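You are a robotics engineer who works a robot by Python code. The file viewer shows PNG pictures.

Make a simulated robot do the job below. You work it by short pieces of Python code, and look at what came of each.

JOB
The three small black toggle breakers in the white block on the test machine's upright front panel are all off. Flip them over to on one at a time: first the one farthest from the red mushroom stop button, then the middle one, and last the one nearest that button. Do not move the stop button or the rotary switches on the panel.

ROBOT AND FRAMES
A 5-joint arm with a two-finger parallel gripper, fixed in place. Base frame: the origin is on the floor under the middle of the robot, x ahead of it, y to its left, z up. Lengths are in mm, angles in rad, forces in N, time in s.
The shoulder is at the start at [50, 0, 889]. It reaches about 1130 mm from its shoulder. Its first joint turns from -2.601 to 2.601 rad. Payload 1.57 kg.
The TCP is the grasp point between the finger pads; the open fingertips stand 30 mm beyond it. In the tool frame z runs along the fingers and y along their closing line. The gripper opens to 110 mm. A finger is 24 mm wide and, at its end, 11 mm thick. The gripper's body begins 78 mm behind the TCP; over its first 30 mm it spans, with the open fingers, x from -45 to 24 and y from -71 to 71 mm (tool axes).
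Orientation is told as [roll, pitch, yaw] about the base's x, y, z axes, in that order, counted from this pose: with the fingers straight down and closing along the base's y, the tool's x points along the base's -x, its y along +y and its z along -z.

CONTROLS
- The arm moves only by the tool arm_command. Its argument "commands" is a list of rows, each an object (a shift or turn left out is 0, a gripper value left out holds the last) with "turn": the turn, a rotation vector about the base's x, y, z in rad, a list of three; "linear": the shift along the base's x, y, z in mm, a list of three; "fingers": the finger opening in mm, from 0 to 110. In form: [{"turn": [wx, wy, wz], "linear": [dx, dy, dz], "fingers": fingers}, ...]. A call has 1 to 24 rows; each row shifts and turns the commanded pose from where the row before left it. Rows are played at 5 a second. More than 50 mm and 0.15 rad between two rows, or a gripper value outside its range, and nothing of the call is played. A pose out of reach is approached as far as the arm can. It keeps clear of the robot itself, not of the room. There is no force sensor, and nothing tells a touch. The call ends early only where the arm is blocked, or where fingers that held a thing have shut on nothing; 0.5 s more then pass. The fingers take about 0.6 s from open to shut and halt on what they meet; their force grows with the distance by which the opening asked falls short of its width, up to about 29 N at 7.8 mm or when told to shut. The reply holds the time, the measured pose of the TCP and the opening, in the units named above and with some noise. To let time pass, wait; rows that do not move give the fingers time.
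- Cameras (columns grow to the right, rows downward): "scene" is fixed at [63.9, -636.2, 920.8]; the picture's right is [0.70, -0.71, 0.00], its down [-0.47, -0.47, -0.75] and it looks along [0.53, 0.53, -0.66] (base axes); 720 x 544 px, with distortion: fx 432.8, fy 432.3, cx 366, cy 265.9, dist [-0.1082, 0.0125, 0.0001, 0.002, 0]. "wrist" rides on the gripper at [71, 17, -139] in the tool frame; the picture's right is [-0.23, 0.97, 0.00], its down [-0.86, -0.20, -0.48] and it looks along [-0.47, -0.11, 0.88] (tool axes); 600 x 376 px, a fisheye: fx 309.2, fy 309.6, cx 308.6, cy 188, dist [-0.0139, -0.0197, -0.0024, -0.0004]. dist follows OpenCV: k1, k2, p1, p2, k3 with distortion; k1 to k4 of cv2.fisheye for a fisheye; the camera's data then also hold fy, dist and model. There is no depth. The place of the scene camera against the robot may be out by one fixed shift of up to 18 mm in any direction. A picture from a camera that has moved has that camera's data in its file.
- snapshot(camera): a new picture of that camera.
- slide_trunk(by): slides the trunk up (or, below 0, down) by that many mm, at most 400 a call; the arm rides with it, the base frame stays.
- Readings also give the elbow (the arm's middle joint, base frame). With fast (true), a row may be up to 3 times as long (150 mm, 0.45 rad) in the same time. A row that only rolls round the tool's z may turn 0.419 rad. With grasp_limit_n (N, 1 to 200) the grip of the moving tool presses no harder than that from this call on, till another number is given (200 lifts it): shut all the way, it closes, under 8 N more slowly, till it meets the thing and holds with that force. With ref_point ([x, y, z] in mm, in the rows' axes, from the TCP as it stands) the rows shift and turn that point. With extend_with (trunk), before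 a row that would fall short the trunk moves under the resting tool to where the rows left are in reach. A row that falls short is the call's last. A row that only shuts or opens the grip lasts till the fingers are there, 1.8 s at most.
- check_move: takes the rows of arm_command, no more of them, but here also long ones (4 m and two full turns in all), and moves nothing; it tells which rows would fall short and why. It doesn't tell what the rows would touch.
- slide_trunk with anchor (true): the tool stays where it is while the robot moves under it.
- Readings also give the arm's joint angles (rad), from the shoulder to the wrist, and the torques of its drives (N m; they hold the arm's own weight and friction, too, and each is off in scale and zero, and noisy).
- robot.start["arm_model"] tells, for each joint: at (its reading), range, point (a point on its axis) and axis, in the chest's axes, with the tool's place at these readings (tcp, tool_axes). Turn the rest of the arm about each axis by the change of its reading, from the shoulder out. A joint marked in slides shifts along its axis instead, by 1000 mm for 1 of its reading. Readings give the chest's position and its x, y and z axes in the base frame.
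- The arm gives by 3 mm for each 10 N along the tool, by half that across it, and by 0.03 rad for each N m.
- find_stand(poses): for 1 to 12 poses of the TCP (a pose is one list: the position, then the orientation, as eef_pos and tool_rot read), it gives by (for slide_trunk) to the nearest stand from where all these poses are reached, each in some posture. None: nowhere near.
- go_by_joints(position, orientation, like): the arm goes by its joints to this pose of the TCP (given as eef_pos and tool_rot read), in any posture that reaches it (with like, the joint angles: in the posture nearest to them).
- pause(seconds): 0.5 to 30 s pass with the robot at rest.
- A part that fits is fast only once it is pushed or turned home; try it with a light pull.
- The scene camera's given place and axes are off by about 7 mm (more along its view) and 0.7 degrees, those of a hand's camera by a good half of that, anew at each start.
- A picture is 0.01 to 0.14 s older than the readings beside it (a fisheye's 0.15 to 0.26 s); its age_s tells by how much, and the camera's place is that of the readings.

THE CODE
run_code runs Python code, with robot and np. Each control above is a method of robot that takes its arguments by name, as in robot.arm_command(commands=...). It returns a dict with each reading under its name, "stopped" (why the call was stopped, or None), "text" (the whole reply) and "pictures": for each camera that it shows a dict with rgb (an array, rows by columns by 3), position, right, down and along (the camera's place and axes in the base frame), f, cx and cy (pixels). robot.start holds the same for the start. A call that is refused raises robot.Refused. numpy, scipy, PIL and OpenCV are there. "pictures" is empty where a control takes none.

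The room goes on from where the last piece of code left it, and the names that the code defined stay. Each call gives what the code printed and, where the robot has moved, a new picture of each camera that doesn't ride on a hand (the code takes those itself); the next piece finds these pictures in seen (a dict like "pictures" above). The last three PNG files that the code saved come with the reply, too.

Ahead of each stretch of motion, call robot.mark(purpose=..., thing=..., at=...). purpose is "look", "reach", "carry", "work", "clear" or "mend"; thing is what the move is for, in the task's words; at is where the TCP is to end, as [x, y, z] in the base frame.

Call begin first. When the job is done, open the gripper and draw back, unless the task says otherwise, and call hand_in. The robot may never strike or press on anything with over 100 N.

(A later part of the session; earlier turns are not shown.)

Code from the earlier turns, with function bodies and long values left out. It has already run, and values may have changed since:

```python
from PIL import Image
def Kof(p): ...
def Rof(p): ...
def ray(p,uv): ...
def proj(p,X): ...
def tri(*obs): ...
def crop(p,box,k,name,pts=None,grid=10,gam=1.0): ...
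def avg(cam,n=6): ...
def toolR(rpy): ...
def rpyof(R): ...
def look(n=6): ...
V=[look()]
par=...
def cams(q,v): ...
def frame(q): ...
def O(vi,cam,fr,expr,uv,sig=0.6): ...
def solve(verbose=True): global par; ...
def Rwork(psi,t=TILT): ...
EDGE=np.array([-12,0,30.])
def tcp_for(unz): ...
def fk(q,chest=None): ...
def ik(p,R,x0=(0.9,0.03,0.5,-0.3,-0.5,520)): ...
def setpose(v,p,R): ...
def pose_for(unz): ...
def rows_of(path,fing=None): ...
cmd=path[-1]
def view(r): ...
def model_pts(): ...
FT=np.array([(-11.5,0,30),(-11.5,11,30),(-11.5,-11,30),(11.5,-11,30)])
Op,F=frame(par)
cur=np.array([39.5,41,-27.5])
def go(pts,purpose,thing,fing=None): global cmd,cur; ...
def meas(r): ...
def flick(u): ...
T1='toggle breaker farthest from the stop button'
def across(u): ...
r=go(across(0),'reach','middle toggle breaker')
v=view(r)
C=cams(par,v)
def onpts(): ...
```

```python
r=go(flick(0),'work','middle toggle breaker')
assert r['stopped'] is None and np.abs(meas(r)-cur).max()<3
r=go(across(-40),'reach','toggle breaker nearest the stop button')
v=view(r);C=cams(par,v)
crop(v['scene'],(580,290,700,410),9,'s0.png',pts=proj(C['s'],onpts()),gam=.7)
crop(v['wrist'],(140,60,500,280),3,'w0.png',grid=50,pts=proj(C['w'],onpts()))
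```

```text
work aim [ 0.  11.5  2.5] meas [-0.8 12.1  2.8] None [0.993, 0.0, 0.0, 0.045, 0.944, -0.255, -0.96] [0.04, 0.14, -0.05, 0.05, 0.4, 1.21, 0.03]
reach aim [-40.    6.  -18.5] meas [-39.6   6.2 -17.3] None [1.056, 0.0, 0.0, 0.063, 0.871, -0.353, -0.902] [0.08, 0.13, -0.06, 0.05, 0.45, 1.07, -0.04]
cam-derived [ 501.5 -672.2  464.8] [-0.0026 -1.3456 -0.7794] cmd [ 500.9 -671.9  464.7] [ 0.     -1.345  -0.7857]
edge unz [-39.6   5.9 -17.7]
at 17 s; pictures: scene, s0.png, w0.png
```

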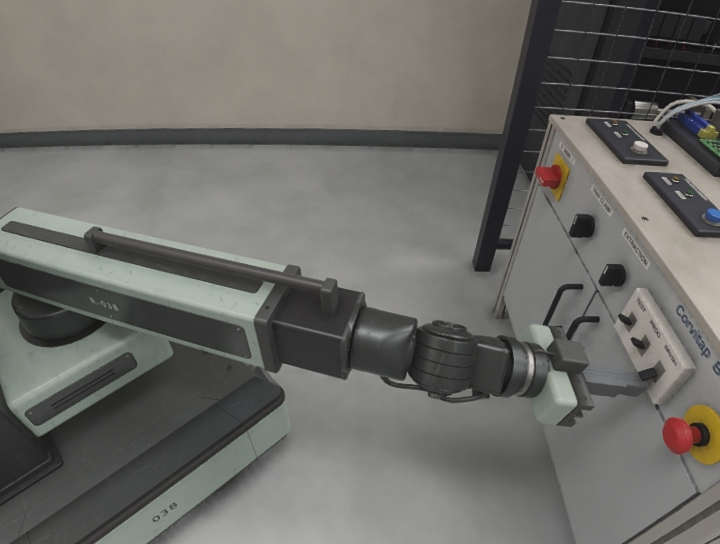

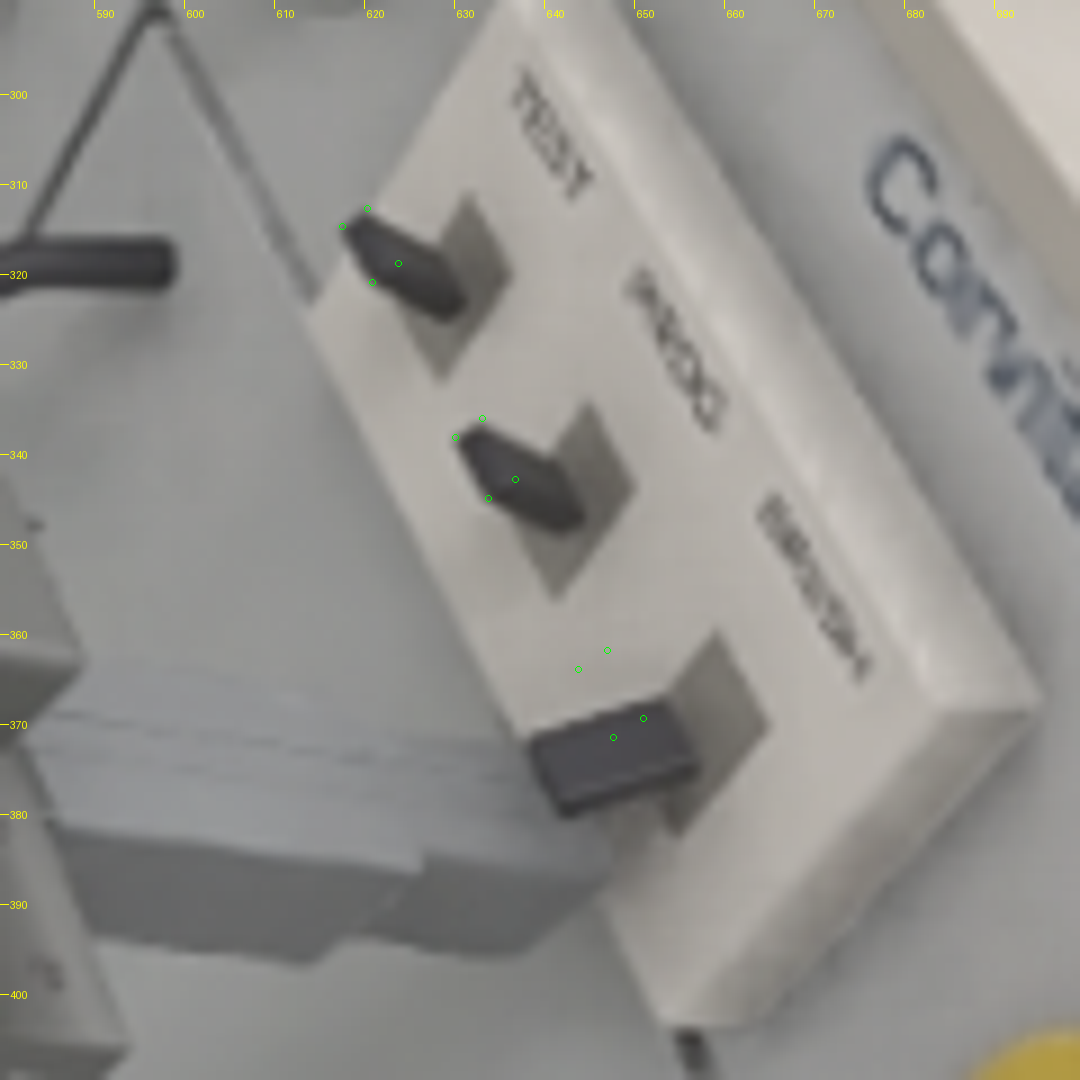

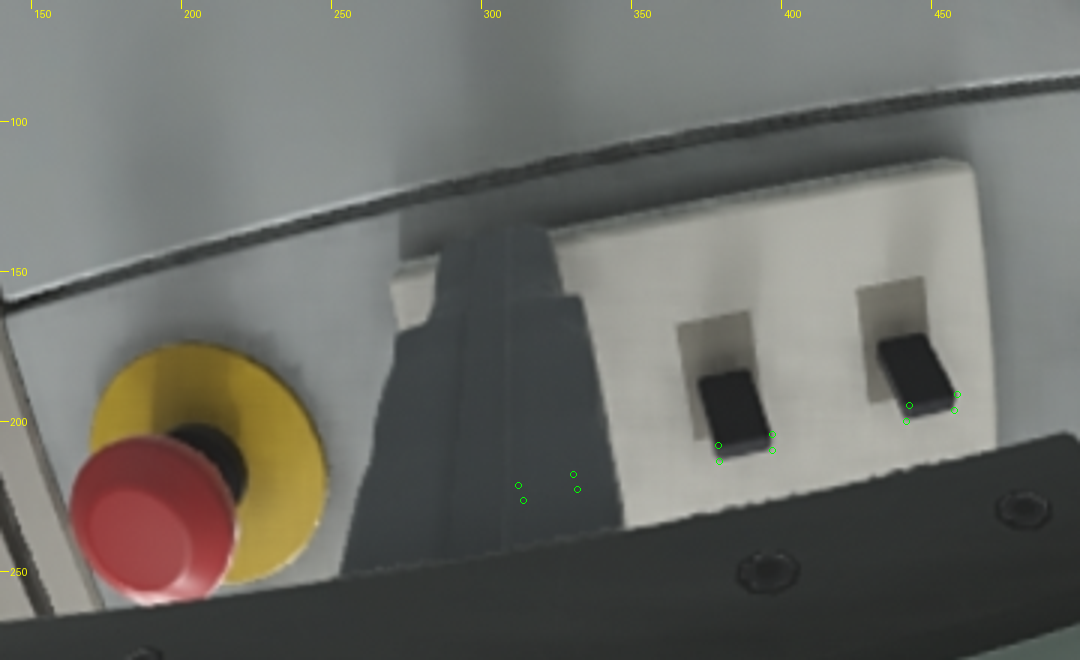

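```python
T3='toggle breaker nearest the stop button'
r=go(flick(-40),'work',T3)
v=view(r);C=cams(par,v)
crop(v['scene'],(580,290,700,410),9,'s0.png',pts=proj(C['s'],onpts()),gam=.7)
Cp=cams(par,V[-2]);X,e=tri((Cp['s'],(673,436)),(Cp['w'],(186,240)));print('stop button face unz',(F.T@(X-Op)).round(0),e)
back=[(-40,15,1),(-39,24,-3),(-37,37,-11),(-34,53,-25),(-30,70,-46),(-26,85,-70),(-23,99,-94),(-21,111,-114),(-20,120,-128),(-20,124,-134)]
for b in back: print(b,ik(*pose_for(b)).round(3))
```

```text
work aim [-40.   11.5   2.5] meas [-38.9  11.9   2.3] None [1.059, 0.0, 0.0, 0.054, 1.063, -0.309, -1.086] [0.59, 0.13, -0.04, 0.13, 0.74, 1.31, -0.02]
cam-derived [ 497.8 -668.2  483.7] [-0.008  -1.4227 -0.7785] cmd [ 497.4 -668.3  483.2] [ 0.     -1.4241 -0.7857]
edge unz [-39.1  11.7   2.5]
stop button face unz [-126.   24.    3.] [0.0, 0.0]
(-40, 15, 1) [ 1.06200e+00  5.20000e-02  1.05900e+00 -3.15000e-01 -1.08000e+00
  5.17757e+02]
(-39, 24, -3) [ 1.06500e+00  4.30000e-02  1.02100e+00 -3.24000e-01 -1.04400e+00
  5.17757e+02]
(-37, 37, -11) [ 1.06700e+00  3.10000e-02  9.47000e-01 -3.42000e-01 -9.75000e-01
  5.17758e+02]
(-34, 53, -25) [ 1.06900e+00  1.80000e-02  8.29000e-01 -3.76000e-01 -8.65000e-01
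  5.17759e+02]
(-30, 70, -46) [ 1.0680e+00  5.0000e-03  6.8000e-01 -4.3200e-01 -7.2800e-01  5.1776e+02]
(-26, 85, -70) [ 1.06400e+00 -2.00000e-03  5.44000e-01 -5.04000e-01 -6.05000e-01
  5.17762e+02]
(-23, 99, -94) [ 1.06000e+00 -6.00000e-03  4.38000e-01 -5.86000e-01 -5.12000e-01
  5.17764e+02]
(-21, 111, -114) [ 1.05600e+00 -7.00000e-03  3.65000e-01 -6.61000e-01 -4.51000e-01
  5.17766e+02]
(-20, 120, -128) [ 1.05400e+00 -7.00000e-03  3.21000e-01 -7.17000e-01 -4.15000e-01
  5.17768e+02]
(-20, 124, -134) [ 1.05400e+00 -6.00000e-03  3.04000e-01 -7.43000e-01 -4.03000e-01
  5.17769e+02]
at 19 s; pictures: scene, s0.png
```

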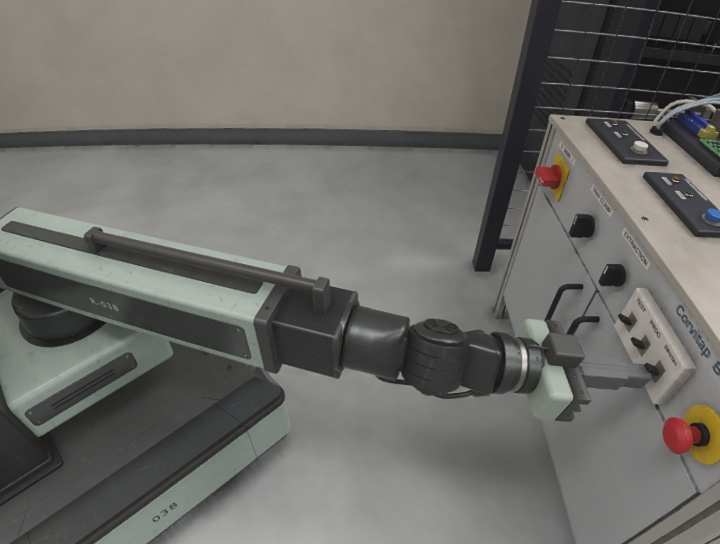

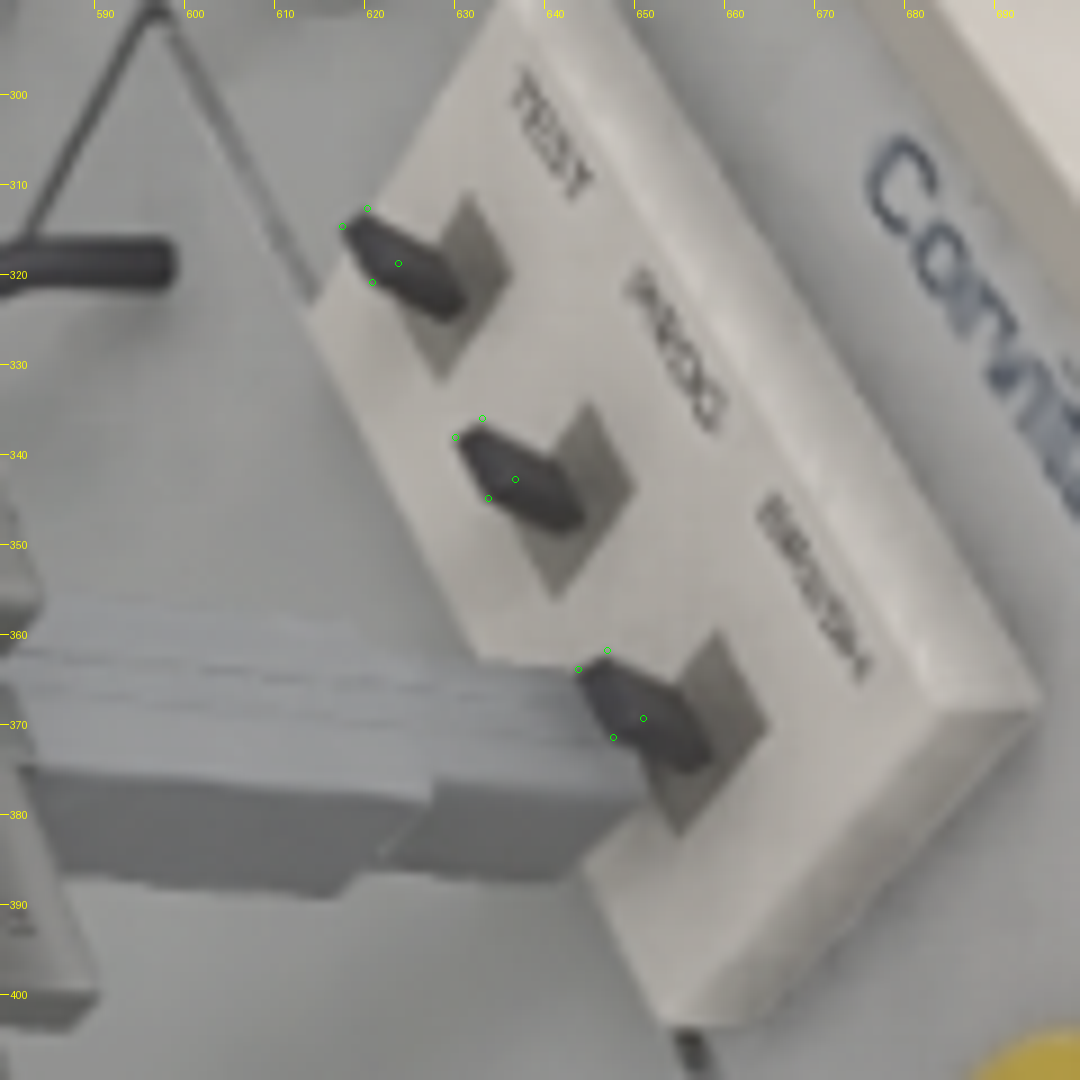

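```python
back=[(-40,15,1),(-40,24,-3),(-40,37,-11),(-40,52,-25),(-40,66,-46),(-40,79,-70),(-40,91,-94),(-40,102,-114),(-40,110,-128),(-40,114,-134)]
sl=[ik(*pose_for(b))[1] for b in back];print(np.round(sl,3));assert min(sl)>0.003
r=go(back,'clear','toggle breakers',fing=[0,0,0,20,45,70,95,110,110,110]);print(r['text'])
v=view(r);C=cams(par,v)
a=Image.fromarray(V[1]['scene']['rgb']).crop((520,140,720,480)).resize((600,1020),Image.BICUBIC);b=Image.fromarray(v['scene']['rgb']).crop((520,140,720,480)).resize((600,1020),Image.BICUBIC)
im=Image.new('RGB',(1200,1020));im.paste(a,(0,0));im.paste(b,(600,0));im.save('cmp.png')
crop(v['scene'],(580,290,700,410),9,'s0.png',pts=proj(C['s'],onpts()),gam=.7)
```

```text
[0.052 0.044 0.032 0.02  0.012 0.007 0.007 0.007 0.008 0.009]
clear aim [ -40.  114. -134.] meas [ -40.4  115.2 -132.8] None [1.087, 0.0, 0.0, 0.007, 0.34, -0.752, -0.45] [0.37, 0.14, -0.06, -0.56, 0.27, 0.98, 0.05]
time_s: 20.9
eef_pos: [424.3, -595.8, 365.5]
tool_rot: [-0.001, -0.871, -0.786]
width: 110.1
joint angles: [1.087, 0.0, 0.0, 0.007, 0.34, -0.752, -0.45]
joint torques: [0.37, 0.14, -0.06, -0.56, 0.27, 0.98, 0.05]
elbow: [249.4, -375.6, 517.7]
joints allow a turn about the tool's z of: [3.316, -2.443]
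trunk travel left (down, up): [-14.0, 956.0]
chest position: [0.7, 0.1, 518.8]
chest axes: [[1.0, 0.0, 0.0], [0.0, 1.0, 0.0], [0.0, 0.0, 1.0]]
cam-derived [ 425.4 -596.9  365.7] [-0.0025 -0.871  -0.7823] cmd [ 425.4 -596.4  364.4] [ 0.     -0.8693 -0.7857]
edge unz [ -40.4  114.6 -132.8]
at 21 s; pictures: scene, cmp.png, s0.png
```

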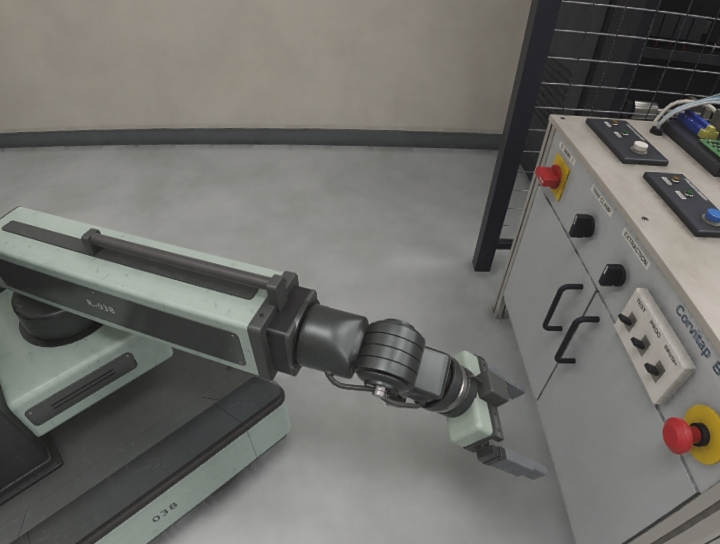

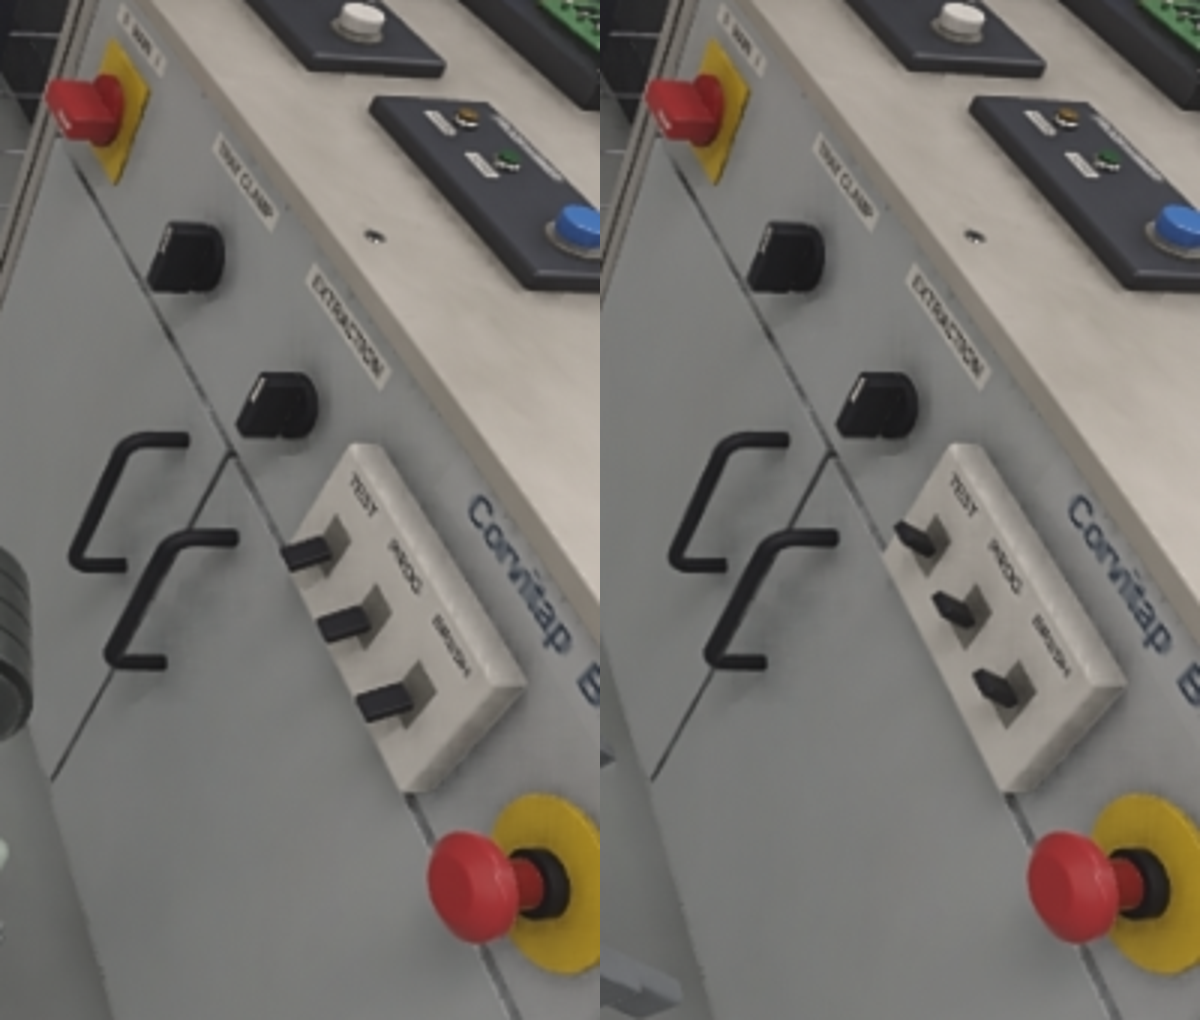

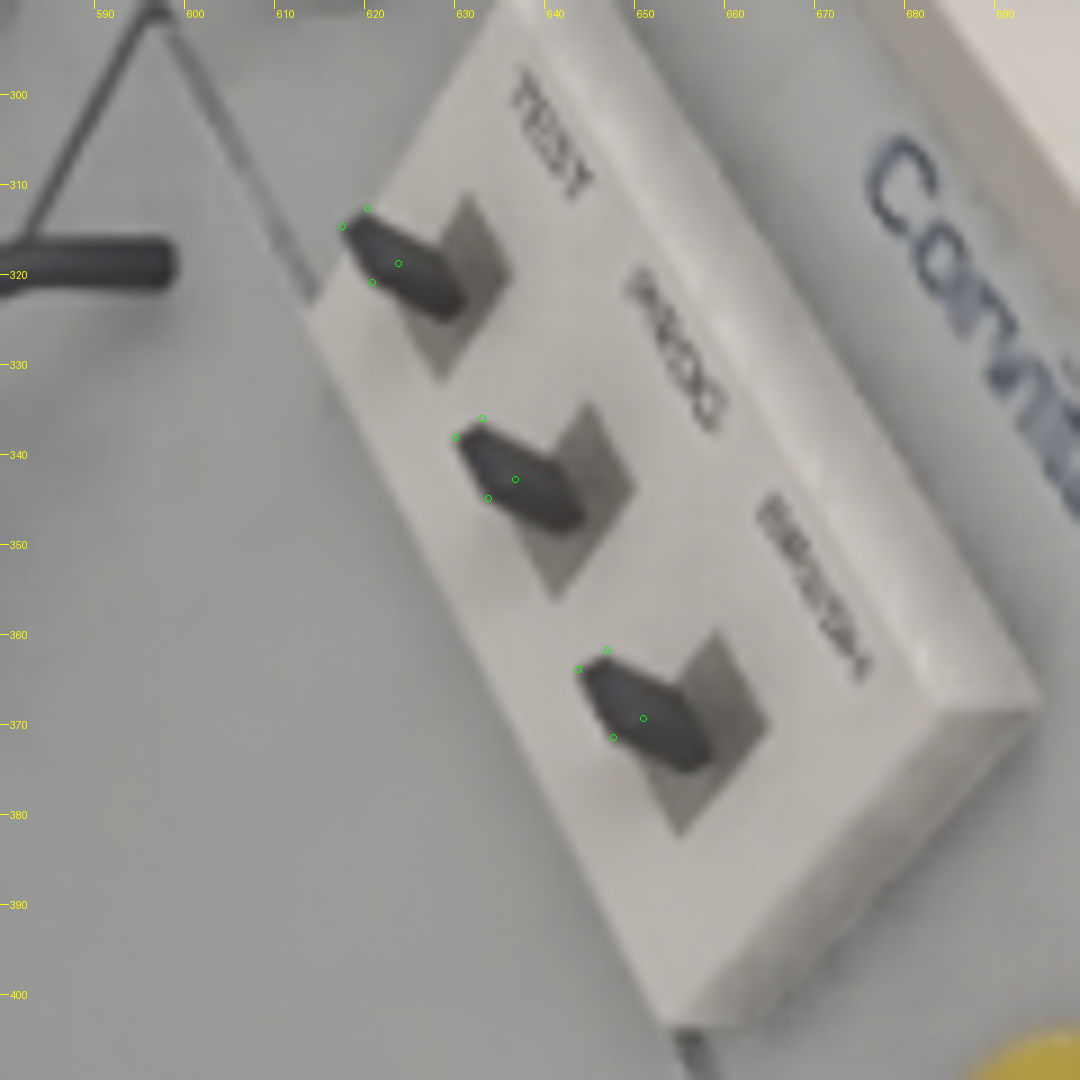

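Request:
hand_in()

```text
Handed in.
```

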